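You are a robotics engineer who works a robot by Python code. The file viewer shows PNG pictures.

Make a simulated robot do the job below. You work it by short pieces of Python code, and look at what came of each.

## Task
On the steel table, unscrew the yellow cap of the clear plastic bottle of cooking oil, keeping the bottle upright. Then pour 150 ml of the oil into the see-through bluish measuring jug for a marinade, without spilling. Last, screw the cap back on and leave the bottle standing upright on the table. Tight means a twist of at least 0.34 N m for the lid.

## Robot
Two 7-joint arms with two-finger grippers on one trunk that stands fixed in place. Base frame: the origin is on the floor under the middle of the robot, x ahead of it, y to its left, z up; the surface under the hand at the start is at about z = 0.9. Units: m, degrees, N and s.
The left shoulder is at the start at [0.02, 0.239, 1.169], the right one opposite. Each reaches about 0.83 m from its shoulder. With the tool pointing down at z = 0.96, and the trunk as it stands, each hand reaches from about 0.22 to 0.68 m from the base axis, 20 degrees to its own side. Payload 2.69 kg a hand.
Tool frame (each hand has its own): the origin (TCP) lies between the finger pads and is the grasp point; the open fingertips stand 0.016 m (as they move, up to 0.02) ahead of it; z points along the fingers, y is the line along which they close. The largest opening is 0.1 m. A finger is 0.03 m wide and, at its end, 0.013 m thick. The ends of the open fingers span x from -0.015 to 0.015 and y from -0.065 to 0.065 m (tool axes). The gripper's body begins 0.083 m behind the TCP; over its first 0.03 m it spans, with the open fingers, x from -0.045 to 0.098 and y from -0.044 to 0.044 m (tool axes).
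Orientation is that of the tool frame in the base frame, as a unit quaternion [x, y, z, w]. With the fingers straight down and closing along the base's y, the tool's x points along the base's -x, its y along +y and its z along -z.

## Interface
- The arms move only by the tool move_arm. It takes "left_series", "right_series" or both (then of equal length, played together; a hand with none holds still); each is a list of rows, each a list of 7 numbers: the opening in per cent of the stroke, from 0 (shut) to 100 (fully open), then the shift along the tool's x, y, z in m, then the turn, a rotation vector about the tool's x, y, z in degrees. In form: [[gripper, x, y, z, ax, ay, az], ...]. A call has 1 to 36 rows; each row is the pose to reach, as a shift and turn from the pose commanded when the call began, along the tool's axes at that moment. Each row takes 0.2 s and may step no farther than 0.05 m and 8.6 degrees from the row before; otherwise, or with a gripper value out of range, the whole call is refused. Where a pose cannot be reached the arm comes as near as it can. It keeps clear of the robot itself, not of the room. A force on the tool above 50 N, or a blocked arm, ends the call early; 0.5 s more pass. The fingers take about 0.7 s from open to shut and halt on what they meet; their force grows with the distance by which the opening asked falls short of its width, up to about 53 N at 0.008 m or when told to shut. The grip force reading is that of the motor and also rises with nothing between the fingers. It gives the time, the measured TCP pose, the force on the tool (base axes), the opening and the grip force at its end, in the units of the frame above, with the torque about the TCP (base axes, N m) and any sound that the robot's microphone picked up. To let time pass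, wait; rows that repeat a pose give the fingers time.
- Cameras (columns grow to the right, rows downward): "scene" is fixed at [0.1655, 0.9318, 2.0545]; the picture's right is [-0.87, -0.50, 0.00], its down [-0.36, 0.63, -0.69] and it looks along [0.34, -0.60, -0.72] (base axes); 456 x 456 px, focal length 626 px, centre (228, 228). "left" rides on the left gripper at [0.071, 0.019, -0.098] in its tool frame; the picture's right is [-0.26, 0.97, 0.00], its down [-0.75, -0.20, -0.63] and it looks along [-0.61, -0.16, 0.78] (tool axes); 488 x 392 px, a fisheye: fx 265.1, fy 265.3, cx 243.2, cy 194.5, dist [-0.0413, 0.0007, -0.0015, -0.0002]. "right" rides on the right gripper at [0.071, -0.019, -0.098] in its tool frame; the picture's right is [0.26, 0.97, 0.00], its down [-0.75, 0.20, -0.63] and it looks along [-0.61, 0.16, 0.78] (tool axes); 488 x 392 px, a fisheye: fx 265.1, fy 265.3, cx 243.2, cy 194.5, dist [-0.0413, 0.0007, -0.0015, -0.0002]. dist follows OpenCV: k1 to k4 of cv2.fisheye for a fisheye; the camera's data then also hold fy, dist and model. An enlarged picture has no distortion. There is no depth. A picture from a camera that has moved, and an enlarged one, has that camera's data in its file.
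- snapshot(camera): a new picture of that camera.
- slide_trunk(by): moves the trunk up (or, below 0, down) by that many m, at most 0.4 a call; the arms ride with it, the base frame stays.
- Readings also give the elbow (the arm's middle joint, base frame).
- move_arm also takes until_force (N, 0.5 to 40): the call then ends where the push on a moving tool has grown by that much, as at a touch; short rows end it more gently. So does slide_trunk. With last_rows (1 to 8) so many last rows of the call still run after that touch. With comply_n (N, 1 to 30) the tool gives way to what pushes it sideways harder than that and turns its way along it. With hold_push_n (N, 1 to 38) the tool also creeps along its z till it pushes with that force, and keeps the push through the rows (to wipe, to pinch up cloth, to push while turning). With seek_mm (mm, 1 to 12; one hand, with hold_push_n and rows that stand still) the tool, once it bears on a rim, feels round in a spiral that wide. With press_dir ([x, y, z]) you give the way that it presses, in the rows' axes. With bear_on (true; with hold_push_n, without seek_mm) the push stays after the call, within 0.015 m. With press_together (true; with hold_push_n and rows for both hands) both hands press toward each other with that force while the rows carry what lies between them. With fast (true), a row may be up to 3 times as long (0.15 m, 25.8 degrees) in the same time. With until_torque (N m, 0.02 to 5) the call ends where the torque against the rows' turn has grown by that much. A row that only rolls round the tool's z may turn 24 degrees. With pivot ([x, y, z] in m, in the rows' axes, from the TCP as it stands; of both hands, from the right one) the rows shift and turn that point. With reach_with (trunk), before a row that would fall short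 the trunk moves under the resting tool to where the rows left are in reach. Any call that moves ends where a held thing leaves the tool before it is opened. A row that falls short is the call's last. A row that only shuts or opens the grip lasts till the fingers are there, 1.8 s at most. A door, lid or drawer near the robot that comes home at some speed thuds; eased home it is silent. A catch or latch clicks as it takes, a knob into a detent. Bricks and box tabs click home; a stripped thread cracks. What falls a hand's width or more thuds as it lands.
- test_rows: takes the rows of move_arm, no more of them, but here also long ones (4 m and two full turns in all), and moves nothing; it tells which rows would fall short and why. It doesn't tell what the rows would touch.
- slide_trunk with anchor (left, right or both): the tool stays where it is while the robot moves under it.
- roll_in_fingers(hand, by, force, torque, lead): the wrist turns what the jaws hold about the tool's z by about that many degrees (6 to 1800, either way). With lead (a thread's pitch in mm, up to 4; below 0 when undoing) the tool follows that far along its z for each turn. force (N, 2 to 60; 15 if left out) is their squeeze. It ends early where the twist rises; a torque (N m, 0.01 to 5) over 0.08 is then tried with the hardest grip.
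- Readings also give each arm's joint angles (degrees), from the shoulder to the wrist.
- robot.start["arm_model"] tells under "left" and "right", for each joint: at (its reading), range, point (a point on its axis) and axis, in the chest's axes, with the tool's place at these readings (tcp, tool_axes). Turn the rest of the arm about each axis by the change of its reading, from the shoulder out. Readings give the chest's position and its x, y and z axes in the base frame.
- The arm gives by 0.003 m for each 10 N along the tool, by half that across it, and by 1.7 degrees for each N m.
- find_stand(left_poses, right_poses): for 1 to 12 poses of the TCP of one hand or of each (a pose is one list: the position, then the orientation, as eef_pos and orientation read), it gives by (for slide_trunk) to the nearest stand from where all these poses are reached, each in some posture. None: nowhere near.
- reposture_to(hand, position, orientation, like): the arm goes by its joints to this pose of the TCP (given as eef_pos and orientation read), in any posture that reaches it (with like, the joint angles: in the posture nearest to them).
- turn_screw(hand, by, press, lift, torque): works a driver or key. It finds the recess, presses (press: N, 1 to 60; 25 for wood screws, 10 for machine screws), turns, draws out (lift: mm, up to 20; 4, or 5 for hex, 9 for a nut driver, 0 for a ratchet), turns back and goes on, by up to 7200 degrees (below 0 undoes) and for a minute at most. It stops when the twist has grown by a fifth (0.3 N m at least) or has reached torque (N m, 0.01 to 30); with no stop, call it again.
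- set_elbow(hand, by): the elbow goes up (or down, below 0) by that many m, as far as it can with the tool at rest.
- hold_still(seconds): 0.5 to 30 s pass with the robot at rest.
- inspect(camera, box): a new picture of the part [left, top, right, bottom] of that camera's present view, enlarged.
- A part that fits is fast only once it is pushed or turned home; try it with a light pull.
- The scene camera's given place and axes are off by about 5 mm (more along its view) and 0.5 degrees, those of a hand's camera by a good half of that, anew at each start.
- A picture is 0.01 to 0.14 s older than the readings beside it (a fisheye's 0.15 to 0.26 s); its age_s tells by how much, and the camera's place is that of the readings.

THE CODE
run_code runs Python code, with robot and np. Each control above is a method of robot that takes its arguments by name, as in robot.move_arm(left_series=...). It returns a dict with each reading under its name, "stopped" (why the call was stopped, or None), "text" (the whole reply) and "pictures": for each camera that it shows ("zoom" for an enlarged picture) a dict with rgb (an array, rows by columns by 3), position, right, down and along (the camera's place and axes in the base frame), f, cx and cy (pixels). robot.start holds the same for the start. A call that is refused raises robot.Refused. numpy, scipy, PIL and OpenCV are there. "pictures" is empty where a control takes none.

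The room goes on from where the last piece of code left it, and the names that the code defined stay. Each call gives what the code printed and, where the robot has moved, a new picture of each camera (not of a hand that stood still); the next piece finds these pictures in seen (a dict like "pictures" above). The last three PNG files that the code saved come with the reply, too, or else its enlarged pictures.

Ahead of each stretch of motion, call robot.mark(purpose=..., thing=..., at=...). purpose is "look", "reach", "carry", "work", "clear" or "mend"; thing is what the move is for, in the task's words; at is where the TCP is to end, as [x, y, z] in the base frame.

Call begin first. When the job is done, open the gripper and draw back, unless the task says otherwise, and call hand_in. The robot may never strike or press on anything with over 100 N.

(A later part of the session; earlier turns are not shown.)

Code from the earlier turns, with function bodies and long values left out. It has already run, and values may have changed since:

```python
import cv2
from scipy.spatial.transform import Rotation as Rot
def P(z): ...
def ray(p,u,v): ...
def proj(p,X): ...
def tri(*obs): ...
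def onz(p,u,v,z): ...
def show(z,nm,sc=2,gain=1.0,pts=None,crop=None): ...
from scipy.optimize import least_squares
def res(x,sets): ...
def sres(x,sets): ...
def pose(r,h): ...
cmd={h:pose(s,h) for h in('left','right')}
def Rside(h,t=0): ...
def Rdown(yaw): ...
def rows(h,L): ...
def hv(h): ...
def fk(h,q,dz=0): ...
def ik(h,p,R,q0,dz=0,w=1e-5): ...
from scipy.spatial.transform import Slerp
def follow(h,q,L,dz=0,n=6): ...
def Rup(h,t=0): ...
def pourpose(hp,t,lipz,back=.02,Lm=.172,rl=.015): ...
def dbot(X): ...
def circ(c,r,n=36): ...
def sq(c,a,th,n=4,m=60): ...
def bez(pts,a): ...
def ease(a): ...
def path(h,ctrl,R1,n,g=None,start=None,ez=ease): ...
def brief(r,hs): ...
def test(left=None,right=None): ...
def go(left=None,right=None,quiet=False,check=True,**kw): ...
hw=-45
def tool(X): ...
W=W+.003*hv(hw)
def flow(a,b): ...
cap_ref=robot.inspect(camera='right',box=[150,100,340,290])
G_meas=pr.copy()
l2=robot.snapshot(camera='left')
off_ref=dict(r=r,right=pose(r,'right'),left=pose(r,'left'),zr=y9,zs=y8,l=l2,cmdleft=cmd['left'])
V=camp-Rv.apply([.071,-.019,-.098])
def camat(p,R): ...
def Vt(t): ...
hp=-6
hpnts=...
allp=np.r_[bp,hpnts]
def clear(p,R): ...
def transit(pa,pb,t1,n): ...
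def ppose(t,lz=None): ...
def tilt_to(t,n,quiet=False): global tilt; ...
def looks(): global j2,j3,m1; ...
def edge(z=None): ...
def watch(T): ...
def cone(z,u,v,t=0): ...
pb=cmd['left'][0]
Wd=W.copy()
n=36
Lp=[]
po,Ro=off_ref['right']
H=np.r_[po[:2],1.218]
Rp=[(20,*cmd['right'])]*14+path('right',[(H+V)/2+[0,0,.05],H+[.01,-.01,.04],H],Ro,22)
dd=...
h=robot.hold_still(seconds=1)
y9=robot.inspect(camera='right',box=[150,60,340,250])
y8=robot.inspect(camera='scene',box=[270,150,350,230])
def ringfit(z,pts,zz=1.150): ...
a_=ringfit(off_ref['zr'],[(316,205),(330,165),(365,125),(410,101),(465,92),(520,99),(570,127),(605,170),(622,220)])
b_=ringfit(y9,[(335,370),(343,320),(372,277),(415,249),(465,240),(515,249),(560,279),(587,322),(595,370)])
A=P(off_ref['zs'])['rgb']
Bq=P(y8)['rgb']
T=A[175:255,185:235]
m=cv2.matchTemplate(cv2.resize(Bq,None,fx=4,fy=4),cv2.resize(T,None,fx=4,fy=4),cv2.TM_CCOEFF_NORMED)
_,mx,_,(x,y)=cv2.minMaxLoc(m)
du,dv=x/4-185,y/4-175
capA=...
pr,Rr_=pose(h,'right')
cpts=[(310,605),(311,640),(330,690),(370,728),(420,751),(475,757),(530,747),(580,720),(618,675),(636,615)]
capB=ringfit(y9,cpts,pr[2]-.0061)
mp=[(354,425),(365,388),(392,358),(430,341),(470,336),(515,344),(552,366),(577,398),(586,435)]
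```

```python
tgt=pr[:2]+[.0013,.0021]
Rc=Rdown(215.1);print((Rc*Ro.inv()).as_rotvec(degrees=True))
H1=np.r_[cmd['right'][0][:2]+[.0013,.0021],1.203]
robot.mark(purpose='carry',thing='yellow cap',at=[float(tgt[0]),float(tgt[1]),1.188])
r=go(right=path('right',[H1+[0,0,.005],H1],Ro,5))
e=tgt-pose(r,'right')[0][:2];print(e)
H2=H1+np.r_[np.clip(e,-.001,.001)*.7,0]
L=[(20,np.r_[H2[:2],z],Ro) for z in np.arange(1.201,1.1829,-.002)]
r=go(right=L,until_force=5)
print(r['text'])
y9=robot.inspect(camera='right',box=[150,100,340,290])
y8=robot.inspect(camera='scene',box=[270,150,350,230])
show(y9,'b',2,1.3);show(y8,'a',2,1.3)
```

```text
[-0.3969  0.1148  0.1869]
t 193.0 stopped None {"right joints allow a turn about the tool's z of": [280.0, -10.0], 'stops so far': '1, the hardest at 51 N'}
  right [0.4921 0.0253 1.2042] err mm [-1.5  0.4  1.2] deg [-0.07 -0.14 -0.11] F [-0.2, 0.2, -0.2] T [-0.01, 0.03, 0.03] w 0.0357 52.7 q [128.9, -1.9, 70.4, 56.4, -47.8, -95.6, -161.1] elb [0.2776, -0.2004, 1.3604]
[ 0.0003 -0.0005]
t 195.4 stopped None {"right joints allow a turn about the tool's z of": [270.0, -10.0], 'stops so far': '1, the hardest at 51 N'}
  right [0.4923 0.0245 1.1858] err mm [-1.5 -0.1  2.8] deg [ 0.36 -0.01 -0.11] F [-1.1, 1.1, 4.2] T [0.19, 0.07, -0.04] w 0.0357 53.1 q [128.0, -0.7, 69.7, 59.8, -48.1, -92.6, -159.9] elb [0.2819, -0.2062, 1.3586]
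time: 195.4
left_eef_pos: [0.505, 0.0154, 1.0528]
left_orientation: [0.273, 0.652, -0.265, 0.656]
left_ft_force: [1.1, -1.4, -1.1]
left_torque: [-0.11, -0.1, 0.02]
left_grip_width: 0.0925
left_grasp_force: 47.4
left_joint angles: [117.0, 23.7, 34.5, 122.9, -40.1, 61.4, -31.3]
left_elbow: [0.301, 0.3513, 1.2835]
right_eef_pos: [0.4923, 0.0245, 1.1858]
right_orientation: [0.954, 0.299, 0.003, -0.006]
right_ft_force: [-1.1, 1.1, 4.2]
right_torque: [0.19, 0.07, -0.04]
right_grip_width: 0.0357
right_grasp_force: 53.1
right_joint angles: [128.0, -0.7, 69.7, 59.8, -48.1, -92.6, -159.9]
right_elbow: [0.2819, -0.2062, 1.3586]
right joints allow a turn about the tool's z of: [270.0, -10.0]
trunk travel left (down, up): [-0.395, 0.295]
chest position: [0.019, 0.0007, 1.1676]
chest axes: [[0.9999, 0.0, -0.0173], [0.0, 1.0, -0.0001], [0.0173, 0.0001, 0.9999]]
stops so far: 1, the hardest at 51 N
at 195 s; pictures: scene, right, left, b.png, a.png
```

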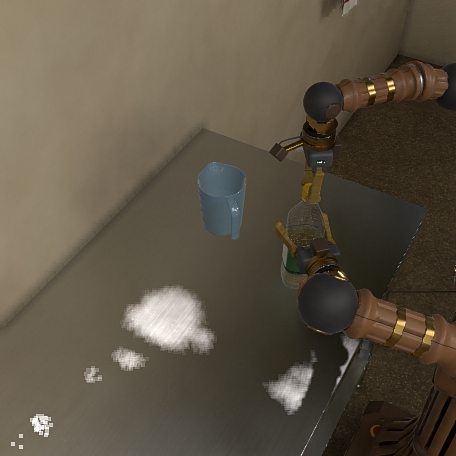

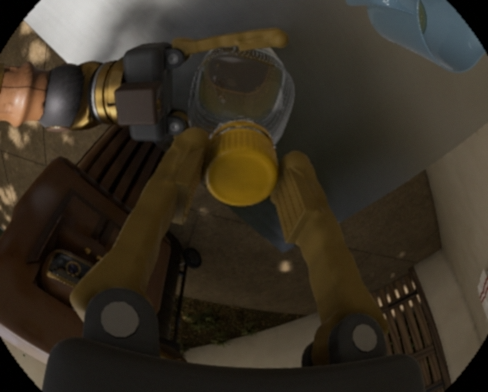

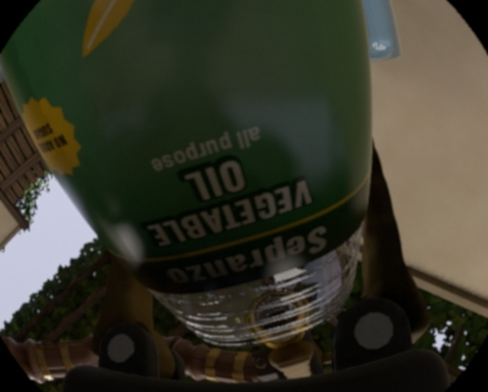

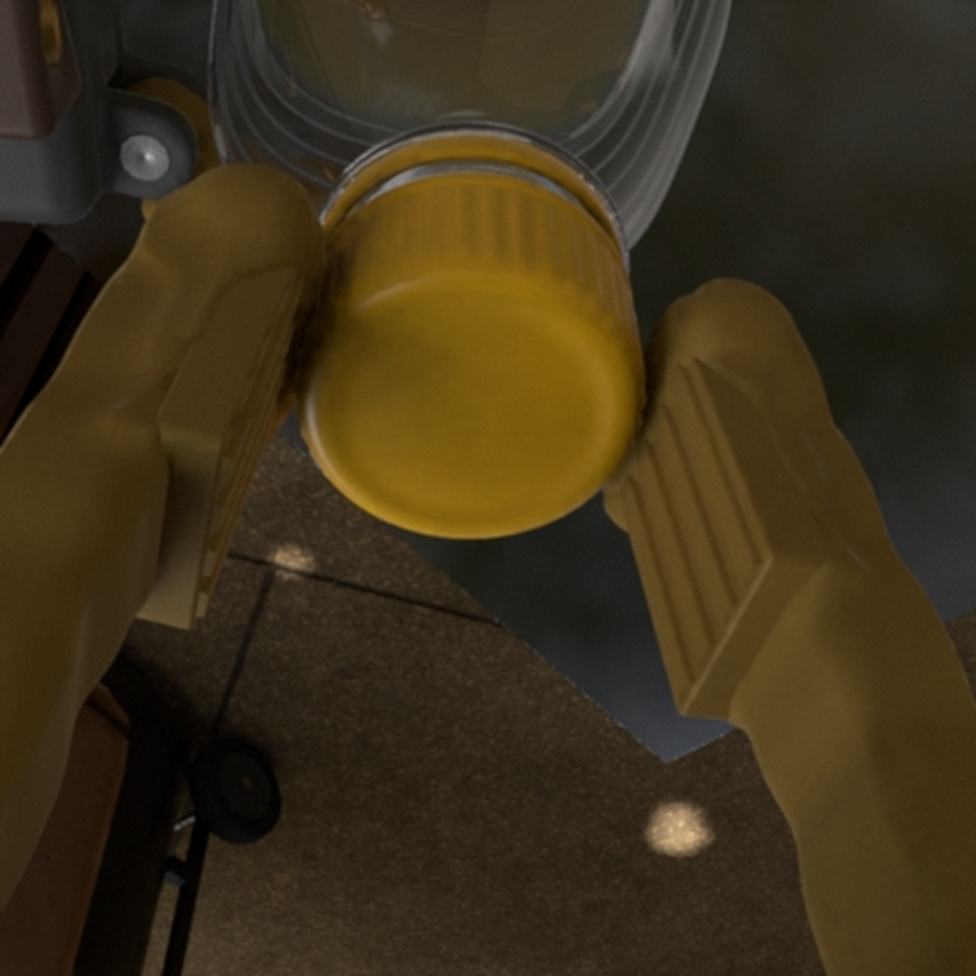

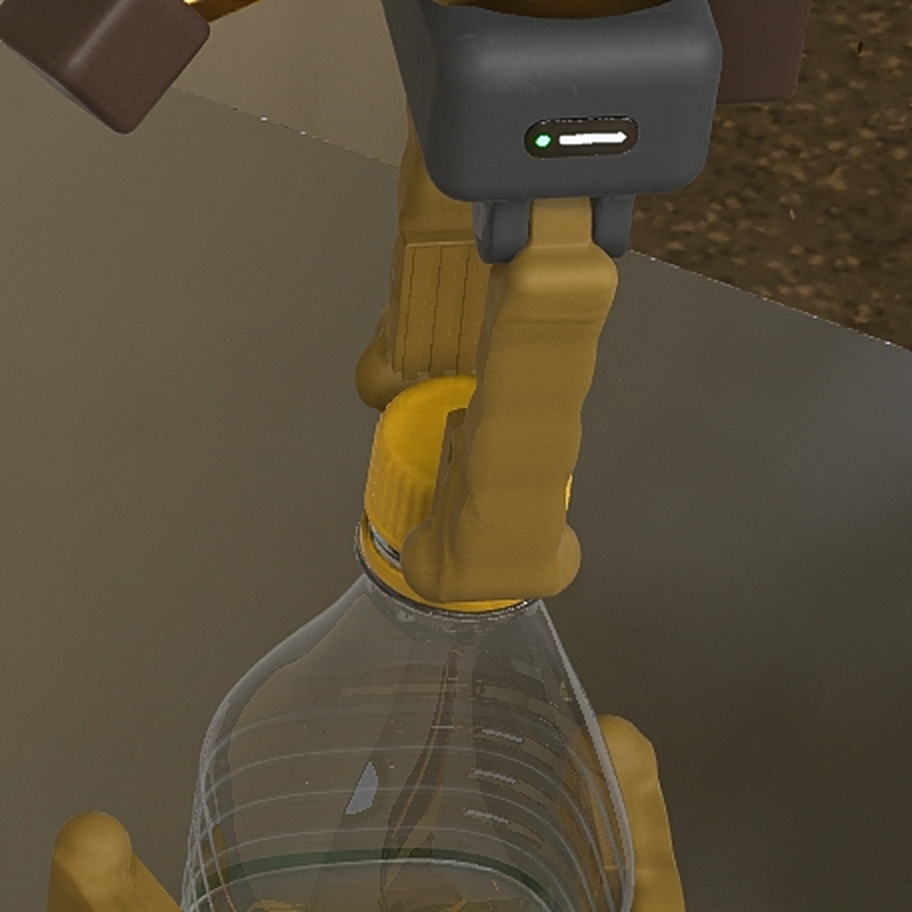

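```python
pc,Rc=cmd['right']
robot.mark(purpose='work',thing='yellow cap',at=[float(pc[0]),float(pc[1]),1.18])
N=17
pe=np.array([.4928,.0245,pc[2]-.0012])
sl=Slerp([0,1],Rot.concatenate([Rc,Rdown(215.0)]))
L=[(20,pc+(pe-pc)*a,sl(a)*Rot.from_euler('z',250*a,degrees=True)) for a in np.linspace(0,1,N+1)[1:]]
rw=rows('right',L)
for x in rw:
    v=np.array(x[4:]);
    if v[2]<0: x[4:]=list(map(float,v*(1-360/np.linalg.norm(v))))
print(rw[-1],robot.test_rows(right_series=rw)['text'])
r=robot.move_arm(right_series=rw,until_torque=.3)
cmd['right']=L[-1][1:];brief(r,['left','right'])
y9=robot.inspect(camera='right',box=[150,100,340,290])
y8=robot.inspect(camera='scene',box=[270,150,350,230])
show(y9,'b',2,1.3);show(y8,'a',2,1.3)
```

```text
[20.0, -0.0008635694095462244, -0.0005316331893186145, 0.001197586751309171, -0.3065255406480867, 1.0557509244583023, 249.91017763573117] every row is in reach
t 199.4 stopped None {"right joints allow a turn about the tool's z of": [30.0, -260.0], 'stops so far': '1, the hardest at 51 N'}
  left [0.5066 0.0165 1.0528] err mm [ 2.1  2.1 -0.7] deg [ 0.01 -0.18 -0.  ] F [1.3, -2.6, -3.9] T [-0.41, 0.06, -0.16] w 0.0925 47.2 q [116.8, 23.9, 34.7, 122.7, -40.7, 61.0, -30.5] elb [0.3018, 0.3501, 1.2798]
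  right [0.4913 0.0255 1.1827] err mm [-1.5  1.   0.9] deg [ 0.84 -0.38  0.34] F [-0.1, 2.8, 1.0] T [0.54, -0.12, 0.24] w 0.0357 53.0 q [145.0, -14.1, 31.8, 61.0, -7.7, -80.7, 69.3] elb [0.2207, -0.1451, 1.4081]
at 199 s; pictures: scene, right, left, b.png, a.png
```

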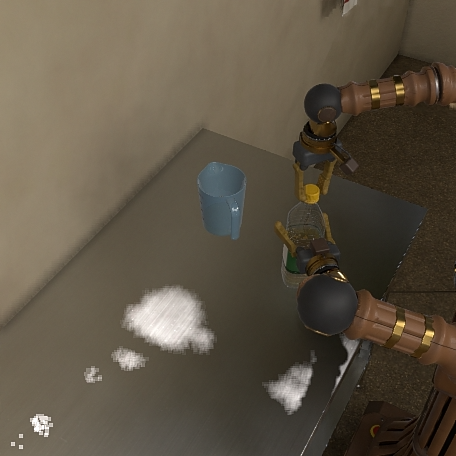

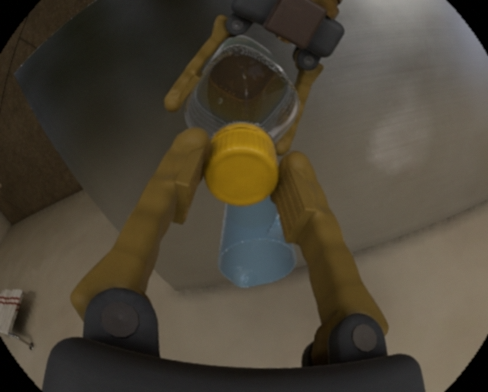

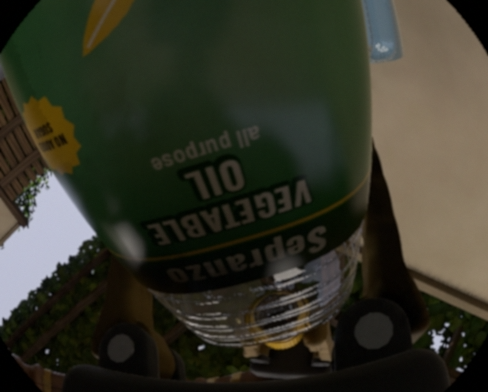

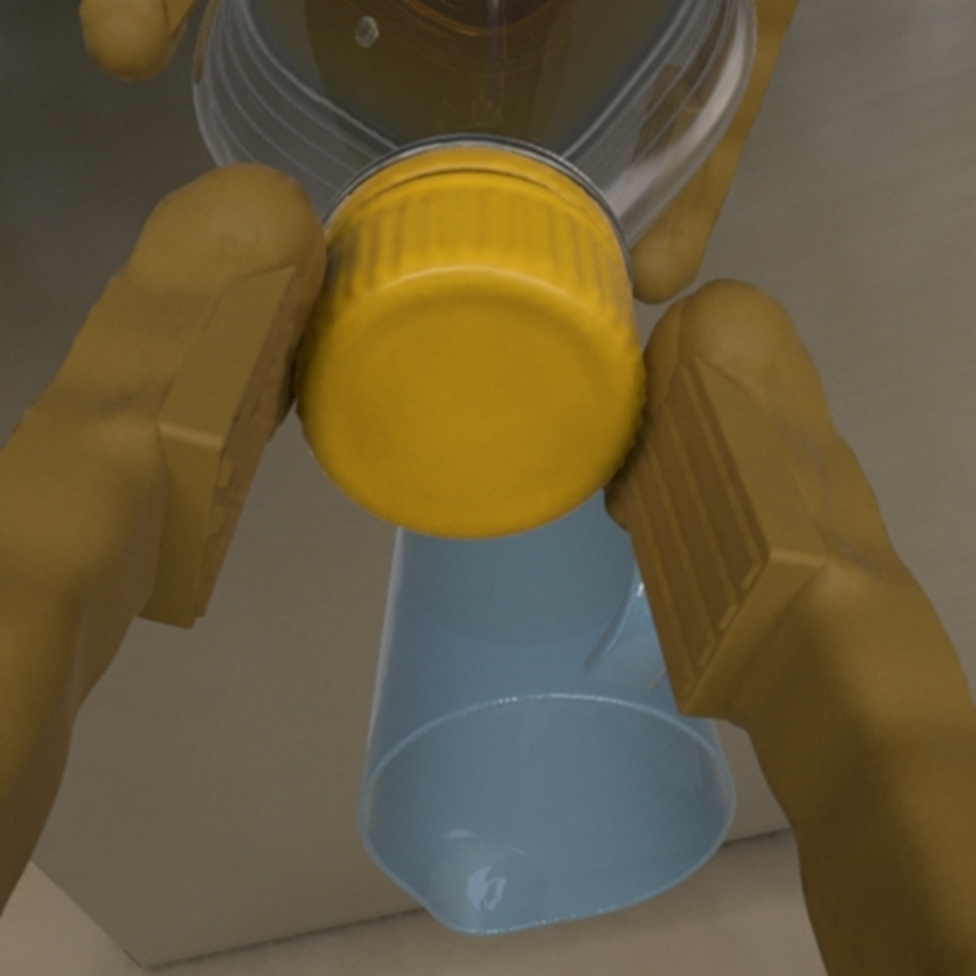

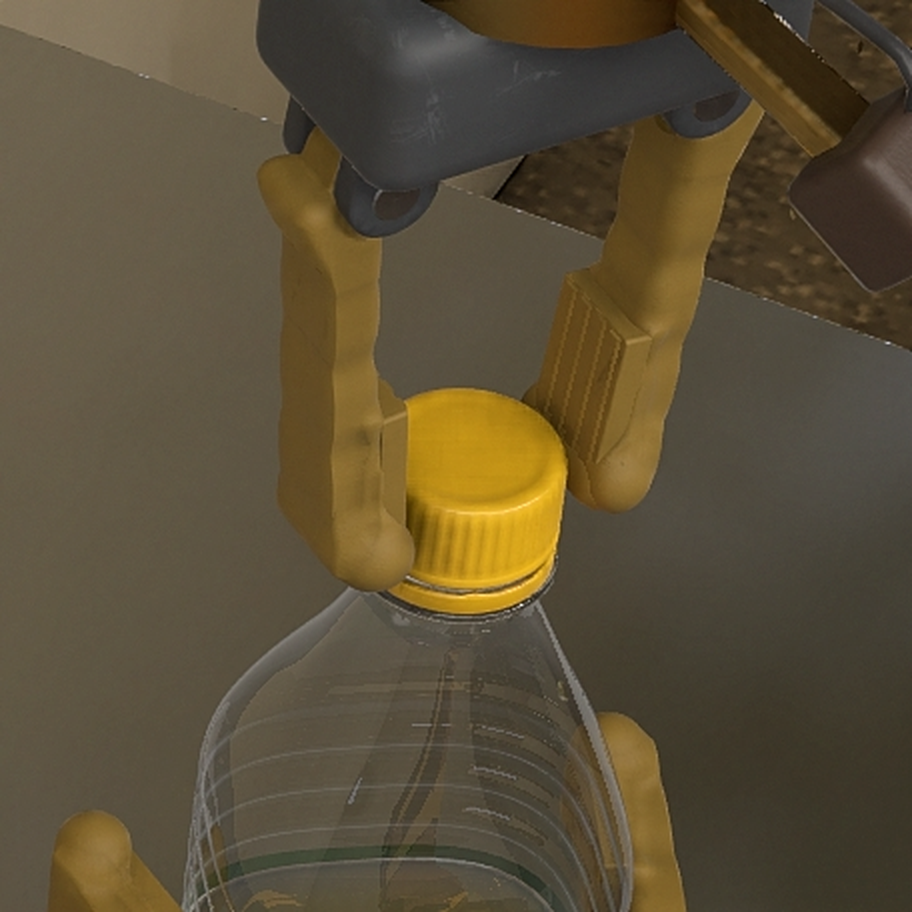

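```python
pc,Rc=cmd['right'];N=13
L=[(20,pc+np.array([0,.0006,-.0003])*a,Rot.from_rotvec(np.radians([.8,-.3,0])*min(1,2*a))*Rc*Rot.from_euler('z',26*a,degrees=True)) for a in np.linspace(0,1,N+1)[1:]]
r=go(right=L,until_torque=.28)
print(r['text'])
print([ (x['right_torque'],x['left_torque']) for x in [robot.hold_still(seconds=.5) for i in range(2)]])
y9=robot.inspect(camera='right',box=[150,100,340,290])
y8=robot.inspect(camera='scene',box=[270,150,350,230])
show(y9,'b',2,1.3);show(y8,'a',2,1.3)
```

```text
t 201.6 stopped stopped in row 7 (right hand): the torque grew by the amount asked; the commanded pose is now the measured one {"right joints allow a turn about the tool's z of": [30.0, -270.0], 'stops so far': '1, the hardest at 51 N', 'stopped in row 7 (right hand)': 'the torque grew by the amount asked; the commanded pose is now the measured one'}
  right [0.4915 0.0257 1.1826] err mm [-1.3  0.6  1.1] deg [-0.1  -0.37 15.2 ] F [0.3, 0.7, 1.7] T [0.08, -0.02, 0.0] w 0.0357 52.8 q [145.1, -14.3, 31.4, 61.0, -7.4, -80.5, 80.4] elb [0.2163, -0.1464, 1.4064]
time: 201.6
left_eef_pos: [0.5063, 0.0165, 1.0528]
left_orientation: [0.274, 0.651, -0.273, 0.653]
left_ft_force: [-0.4, -1.5, -6.2]
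left_torque: [-0.24, -0.16, 0.01]
left_grip_width: 0.0925
left_grasp_force: 47.0
left_joint angles: [116.8, 24.1, 34.6, 122.6, -41.3, 60.5, -30.1]
left_elbow: [0.2995, 0.3567, 1.2848]
right_eef_pos: [0.4915, 0.0257, 1.1826]
right_orientation: [0.389, 0.921, 0.008, 0.001]
right_ft_force: [0.3, 0.7, 1.7]
right_torque: [0.08, -0.02, 0.0]
right_grip_width: 0.0357
right_grasp_force: 52.8
right_joint angles: [145.1, -14.3, 31.4, 61.0, -7.4, -80.5, 80.4]
right_elbow: [0.2163, -0.1464, 1.4064]
right joints allow a turn about the tool's z of: [30.0, -270.0]
trunk travel left (down, up): [-0.395, 0.295]
chest position: [0.0205, 0.0003, 1.1679]
chest axes: [[0.9998, 0.0, -0.0177], [0.0, 1.0, -0.0001], [0.0177, 0.0001, 0.9998]]
stops so far: 1, the hardest at 51 N
stopped in row 7 (right hand): the torque grew by the amount asked; the commanded pose is now the measured one
[([0.08, -0.01, 0.0], [-0.27, -0.18, 0.0]), ([0.07, -0.02, -0.03], [-0.22, -0.15, 0.07])]
at 203 s; pictures: scene, right, left, b.png, a.png
```

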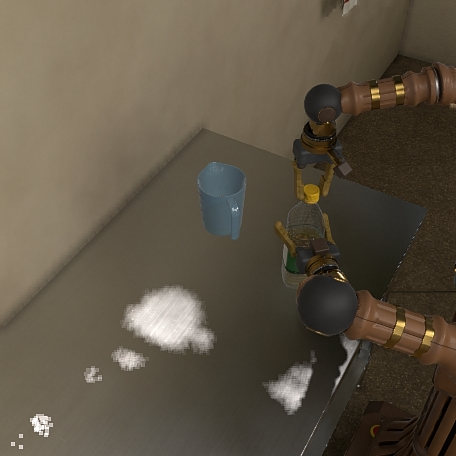

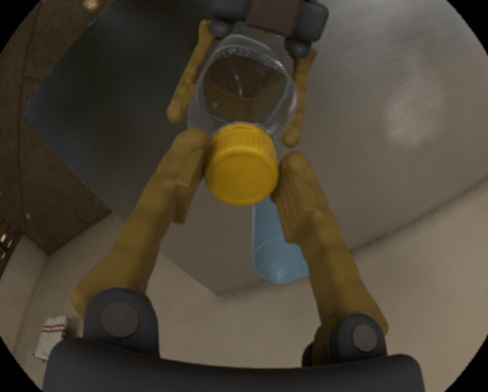

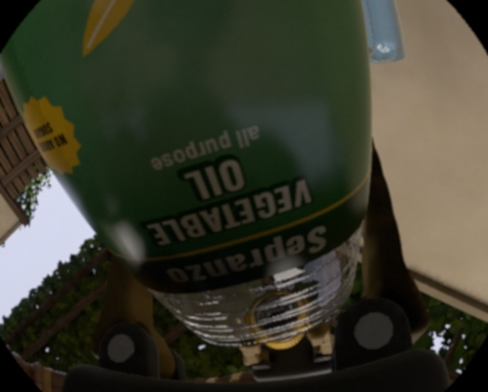

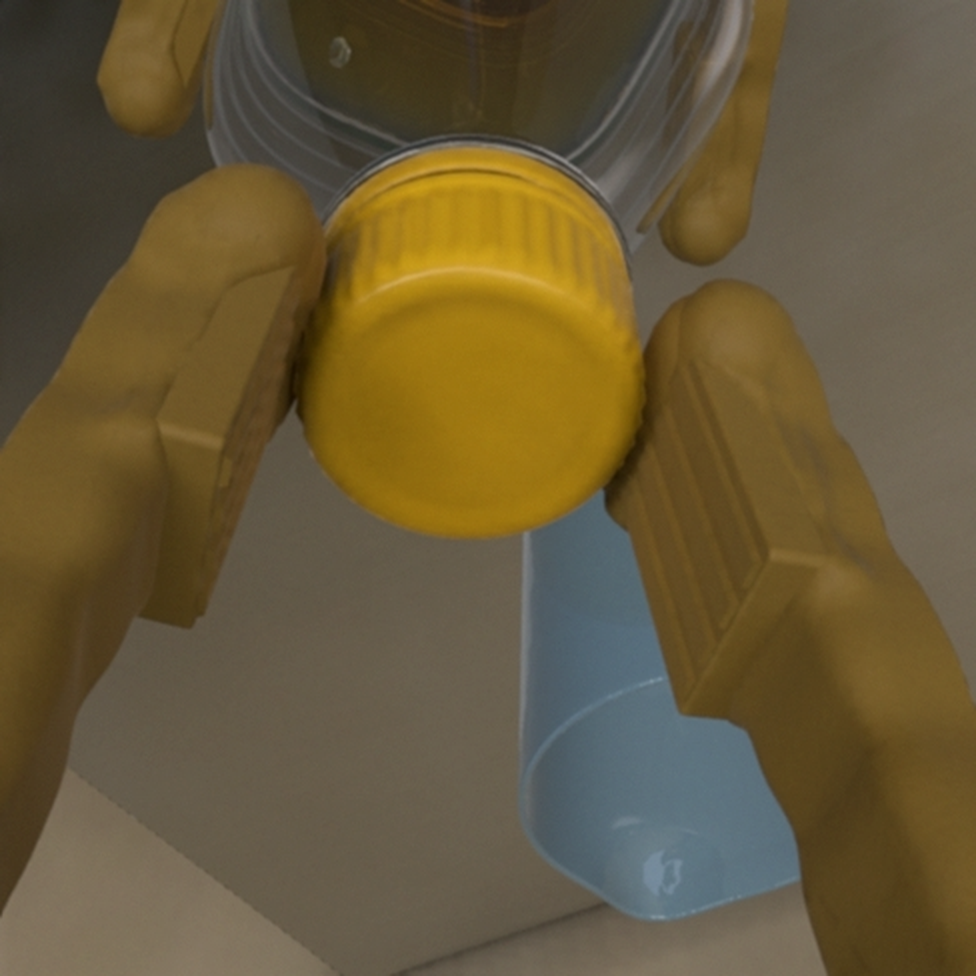

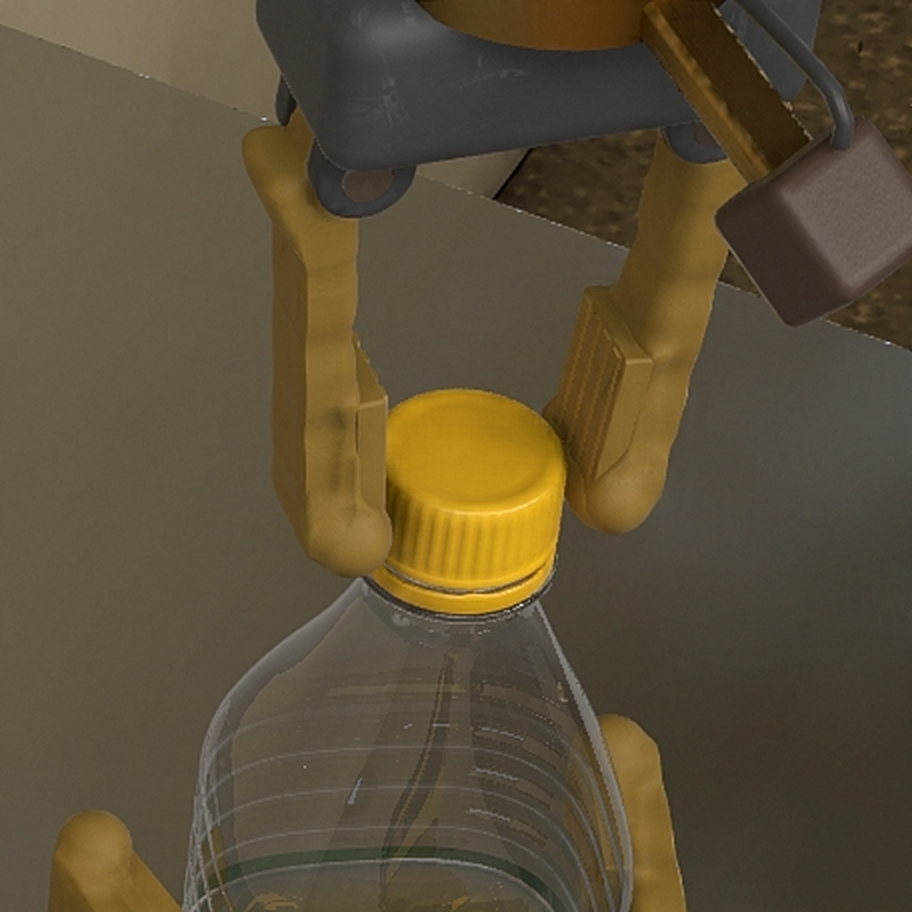

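```python
pc,Rc=cmd['right'];N=14
L=[(20,pc,Rc*Rot.from_euler('z',14*a,degrees=True)) for a in np.linspace(0,1,N+1)[1:]]
r=go(right=L,until_torque=.5)
print((Rc.inv()*pose(r,'right')[1]).as_rotvec(degrees=True),r['left_torque'],r['left_ft_force'],[k for k in r if 'sound' in k or 'heard' in k])
print(flow(l2,robot.snapshot(camera='left')))
y8=robot.inspect(camera='scene',box=[270,150,350,230]);show(y8,'a',2,1.3)
y10=robot.inspect(camera='scene',box=[250,175,380,305]);show(y10,'b',2,1.5)
```

```text
t 203.9 stopped stopped in row 5 (right hand): the torque grew by the amount asked; the commanded pose is now the measured one {"right joints allow a turn about the tool's z of": [30.0, -270.0], 'stops so far': '1, the hardest at 51 N', 'stopped in row 5 (right hand)': 'the torque grew by the amount asked; the commanded pose is now the measured one'}
  right [0.491  0.026  1.1832] err mm [-0.5  0.3  0.6] deg [ 0.15 -0.2  12.25] F [1.4, -0.7, -0.4] T [0.09, -0.07, -0.03] w 0.0357 53.4 q [145.4, -14.5, 31.0, 61.2, -6.7, -80.4, 81.9] elb [0.2165, -0.1413, 1.4087]
[-0.1705  0.1812  1.7468] [-0.13, -0.2, 0.04] [-1.8, -0.2, -7.1] []
[(-4.5, -1.0, 0.98), (-3.6, -0.9, 0.98), (-1.9, 0.4, 0.96)]
at 204 s; pictures: scene, left, a.png, b.png
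```

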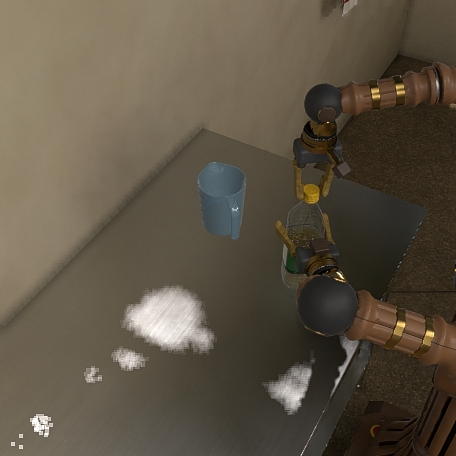

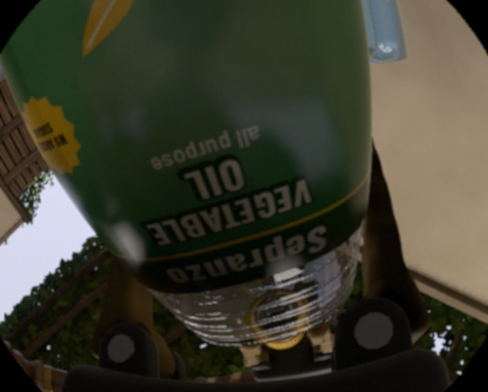

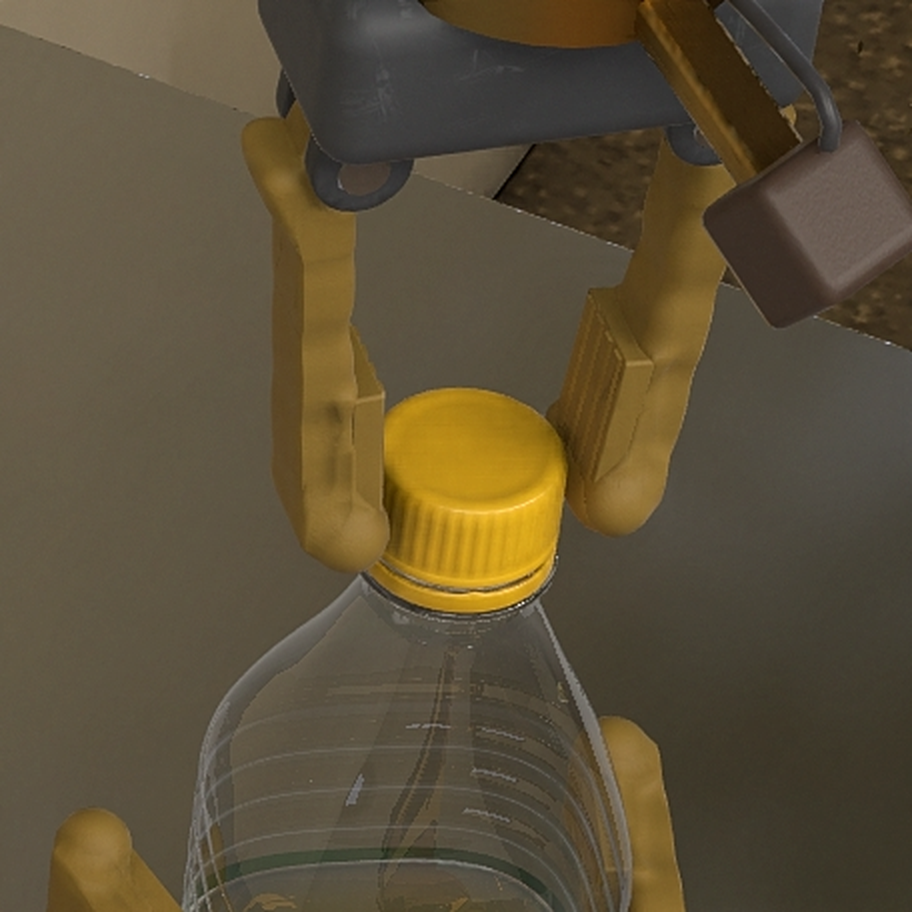

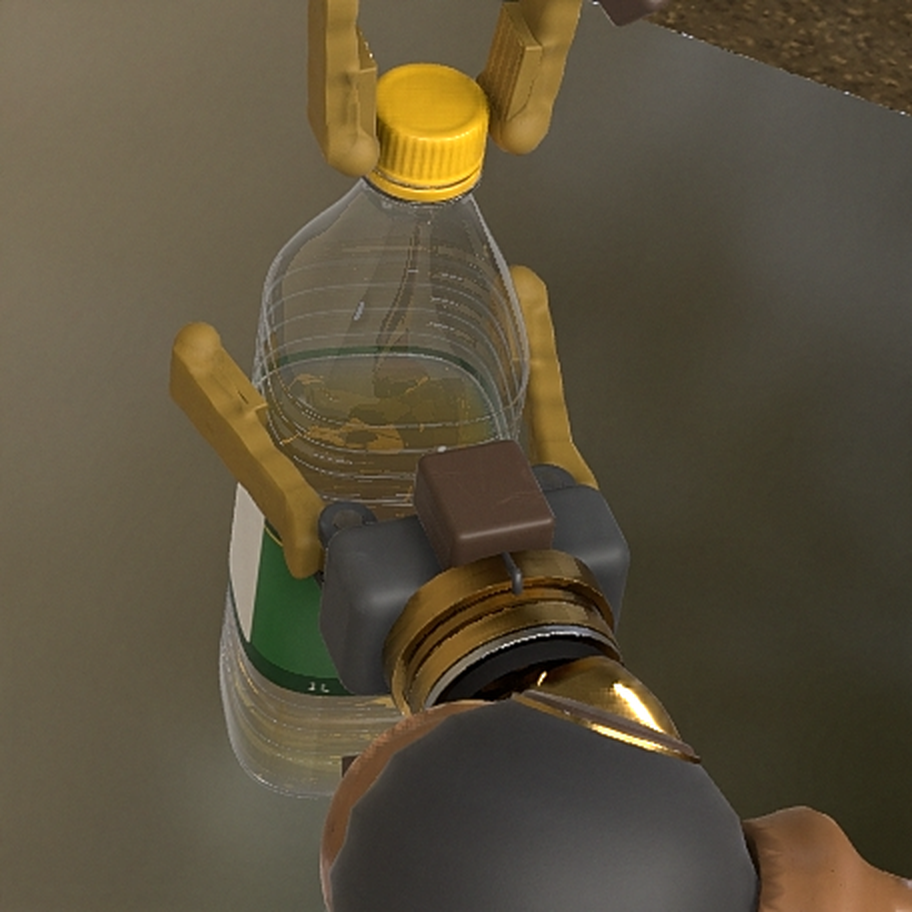

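```python
cmd['left']=pose(r,'left');pc,Rc=cmd['right'];pl,Rl=cmd['left']
E=np.array([.44,-.08,1.29])
Rp=[(40,pc,Rc),(52,pc,Rc),(60,pc,Rc)]+path('right',[pc+[0,0,.04],pc+[0,0,.08],pc+[0,0,.1],E],Rc,12,g=70)
Lp=[(69,pl,Rl)]*4+path('left',[pl-[0,0,.002]],Rl,5)+[(69,pl-[0,0,.002],Rl)]*6
robot.mark(purpose='clear',thing='yellow cap',at=E.tolist())
r=go(Lp,Rp)
pl,Rl=cmd['left'];El=pl+Rl.apply([0,0,-.075])+[-.005,.035,.01]
Lp=[(97,pl,Rl),(100,pl,Rl),(100,pl,Rl),(100,pl,Rl)]+path('left',[pl+Rl.apply([0,0,-.035]),pl+Rl.apply([0,0,-.06]),pl+Rl.apply([0,0,-.075]),El],Rl,12,g=100)
print(test(Lp),[Rl.inv().apply(p-pl).round(3).tolist() for g,p,R in Lp])
El2=pl+Rl.apply([0,0,-.115])+[0,0,.01];print(test([(100,El2,Rl)]))
```

```text
t 208.1 stopped None {"left joints allow a turn about the tool's z of": [140.0, -350.0], "right joints allow a turn about the tool's z of": [110.0, -280.0], 'stops so far': '1, the hardest at 51 N'}
  left [0.5045 0.0161 1.0532] err mm [-0.1  0.5  2.2] deg [ 0.09  0.22 -0.03] F [1.1, 0.8, 2.4] T [-0.13, -0.05, 0.01] w 0.0925 46.6 q [117.2, 24.3, 34.4, 122.6, -41.7, 59.9, -29.8] elb [0.2981, 0.3559, 1.2874]
  right [ 0.4403 -0.0811  1.2887] err mm [ 0.3 -1.1 -1.3] deg [ 0.1  -0.05  0.  ] F [0.1, -0.4, -0.2] T [-0.02, -0.03, 0.01] w 0.0703 0.1 q [161.1, -0.6, 29.6, 71.6, -8.3, -89.6, 75.8] elb [0.15, -0.2216, 1.4644]
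every row is in reach [[0.0, 0.0, 0.0], [0.0, 0.0, 0.0], [0.0, 0.0, 0.0], [0.0, 0.0, 0.0], [-0.0, 0.0, -0.002], [-0.0, 0.0, -0.009], [-0.0, 0.0, -0.019], [-0.0, 0.0, -0.031], [-0.0, 0.0, -0.044], [-0.001, 0.001, -0.056], [-0.002, 0.003, -0.068], [-0.003, 0.007, -0.079], [-0.005, 0.011, -0.088], [-0.008, 0.016, -0.096], [-0.009, 0.019, -0.102], [-0.01, 0.021, -0.104]]
every row is in reach
at 208 s; pictures: scene, right, left
```

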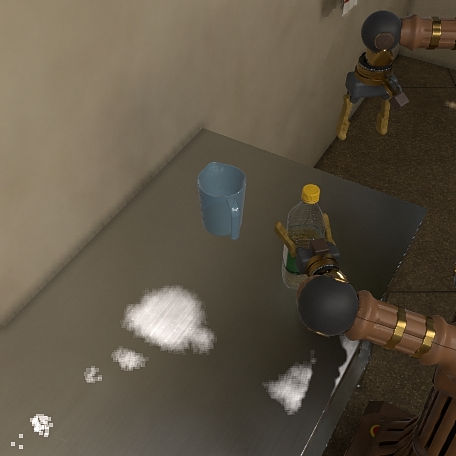

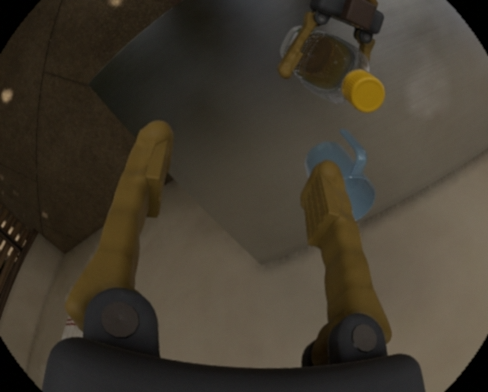

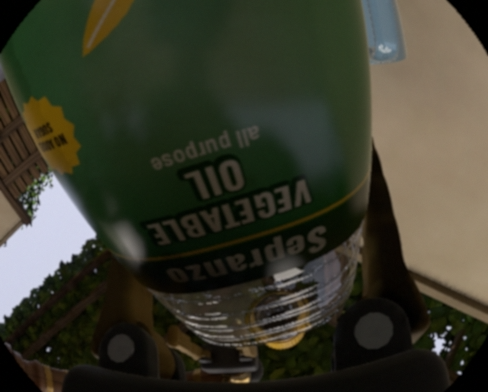

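```python
El=pl+Rl.apply([-.015,.015,-.15])
Lp=[(97,pl,Rl),(100,pl,Rl),(100,pl,Rl),(100,pl,Rl)]+path('left',[pl+Rl.apply([0,0,-.04]),pl+Rl.apply([0,0,-.08]),pl+Rl.apply([0,0,-.12]),El],Rl,14,g=100)
robot.mark(purpose='clear',thing='bottle of cooking oil',at=El.tolist())
r=go(Lp)
f1=robot.inspect(camera='scene',box=[165,140,345,320]);show(f1,'a',2,1.6)
f2=robot.inspect(camera='left',box=[215,150,315,250]);show(f2,'b',1.5,1.4)
f3=robot.inspect(camera='scene',box=[184,160,264,240]);show(f3,'c',2,1.7)
```

```text
t 213.6 stopped None {"left joints allow a turn about the tool's z of": [180.0, -300.0], 'stops so far': '1, the hardest at 51 N'}
  left [0.4129 0.1346 1.0657] err mm [ 2.1  1.  -0.4] deg [-0.19  0.17 -0.98] F [-0.1, -0.1, -0.4] T [0.03, -0.01, 0.01] w 0.0998 0.1 q [132.1, 48.3, 12.4, 142.3, -63.5, 57.3, -29.5] elb [0.2029, 0.4742, 1.2945]
at 214 s; pictures: scene, left, a.png, b.png, c.png
```

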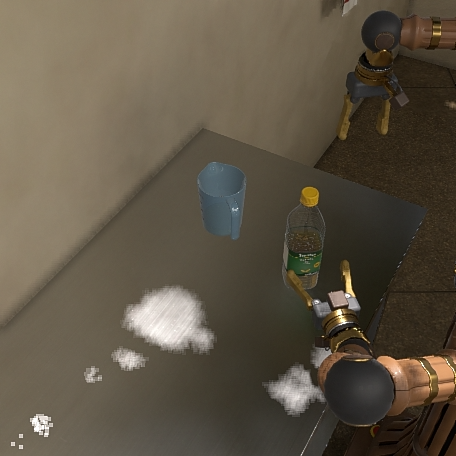

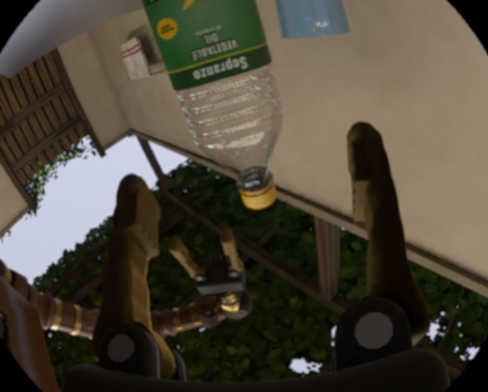

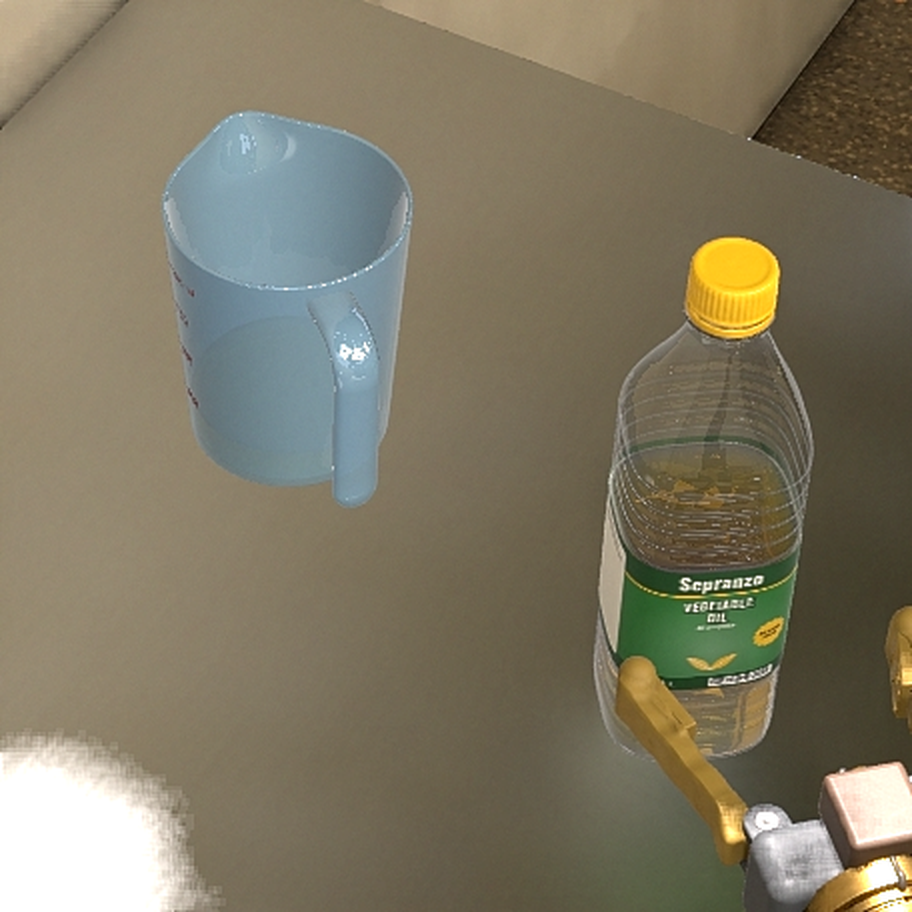

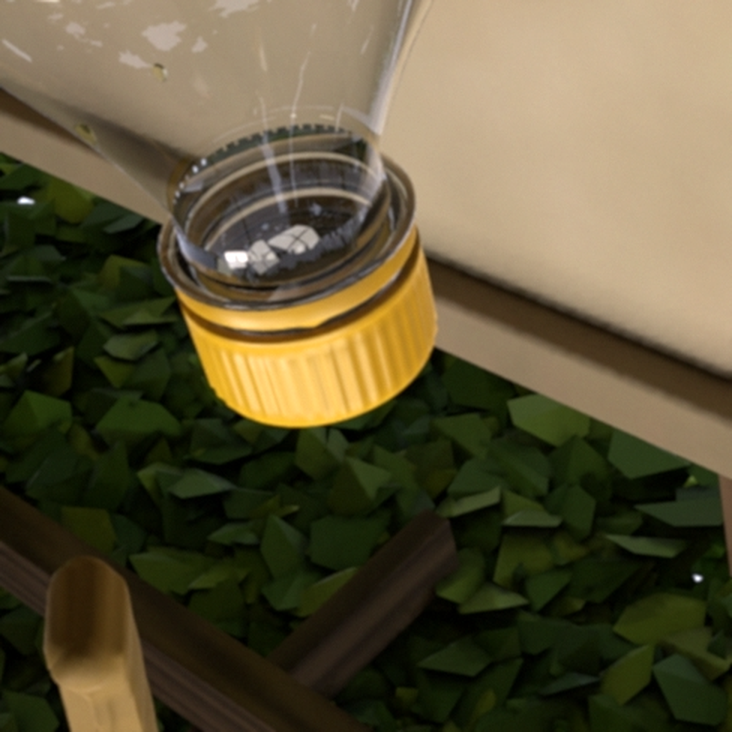

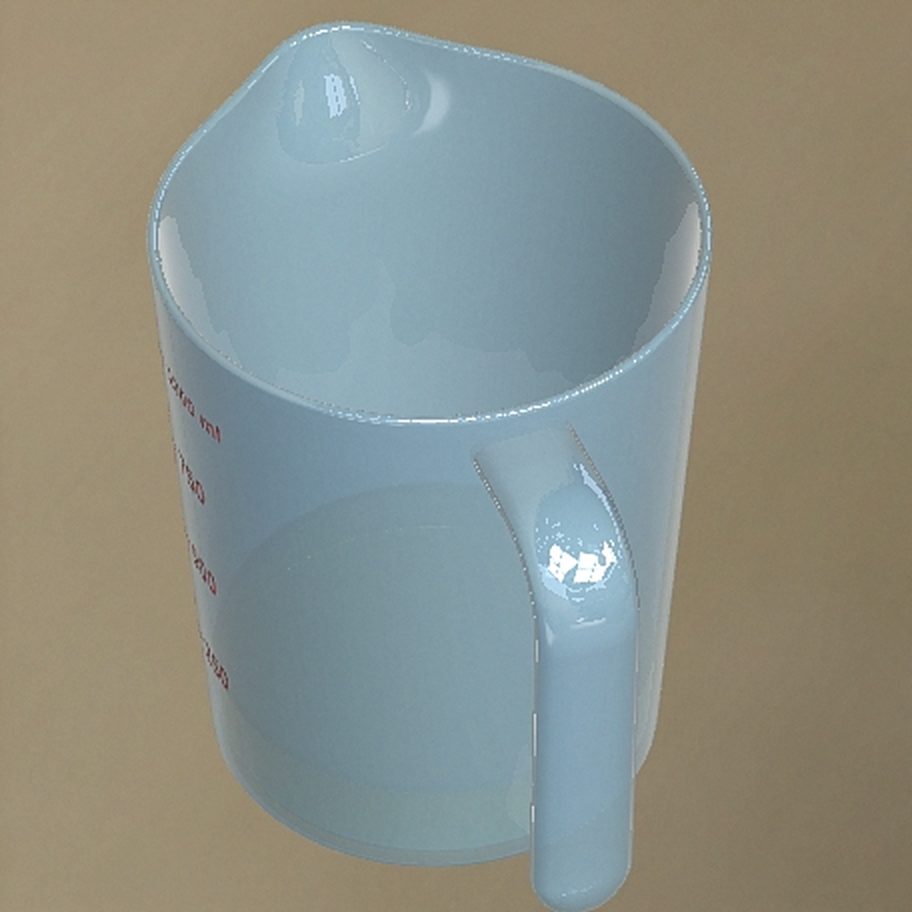

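Request:
hand_in()

```text
Handed in.
```

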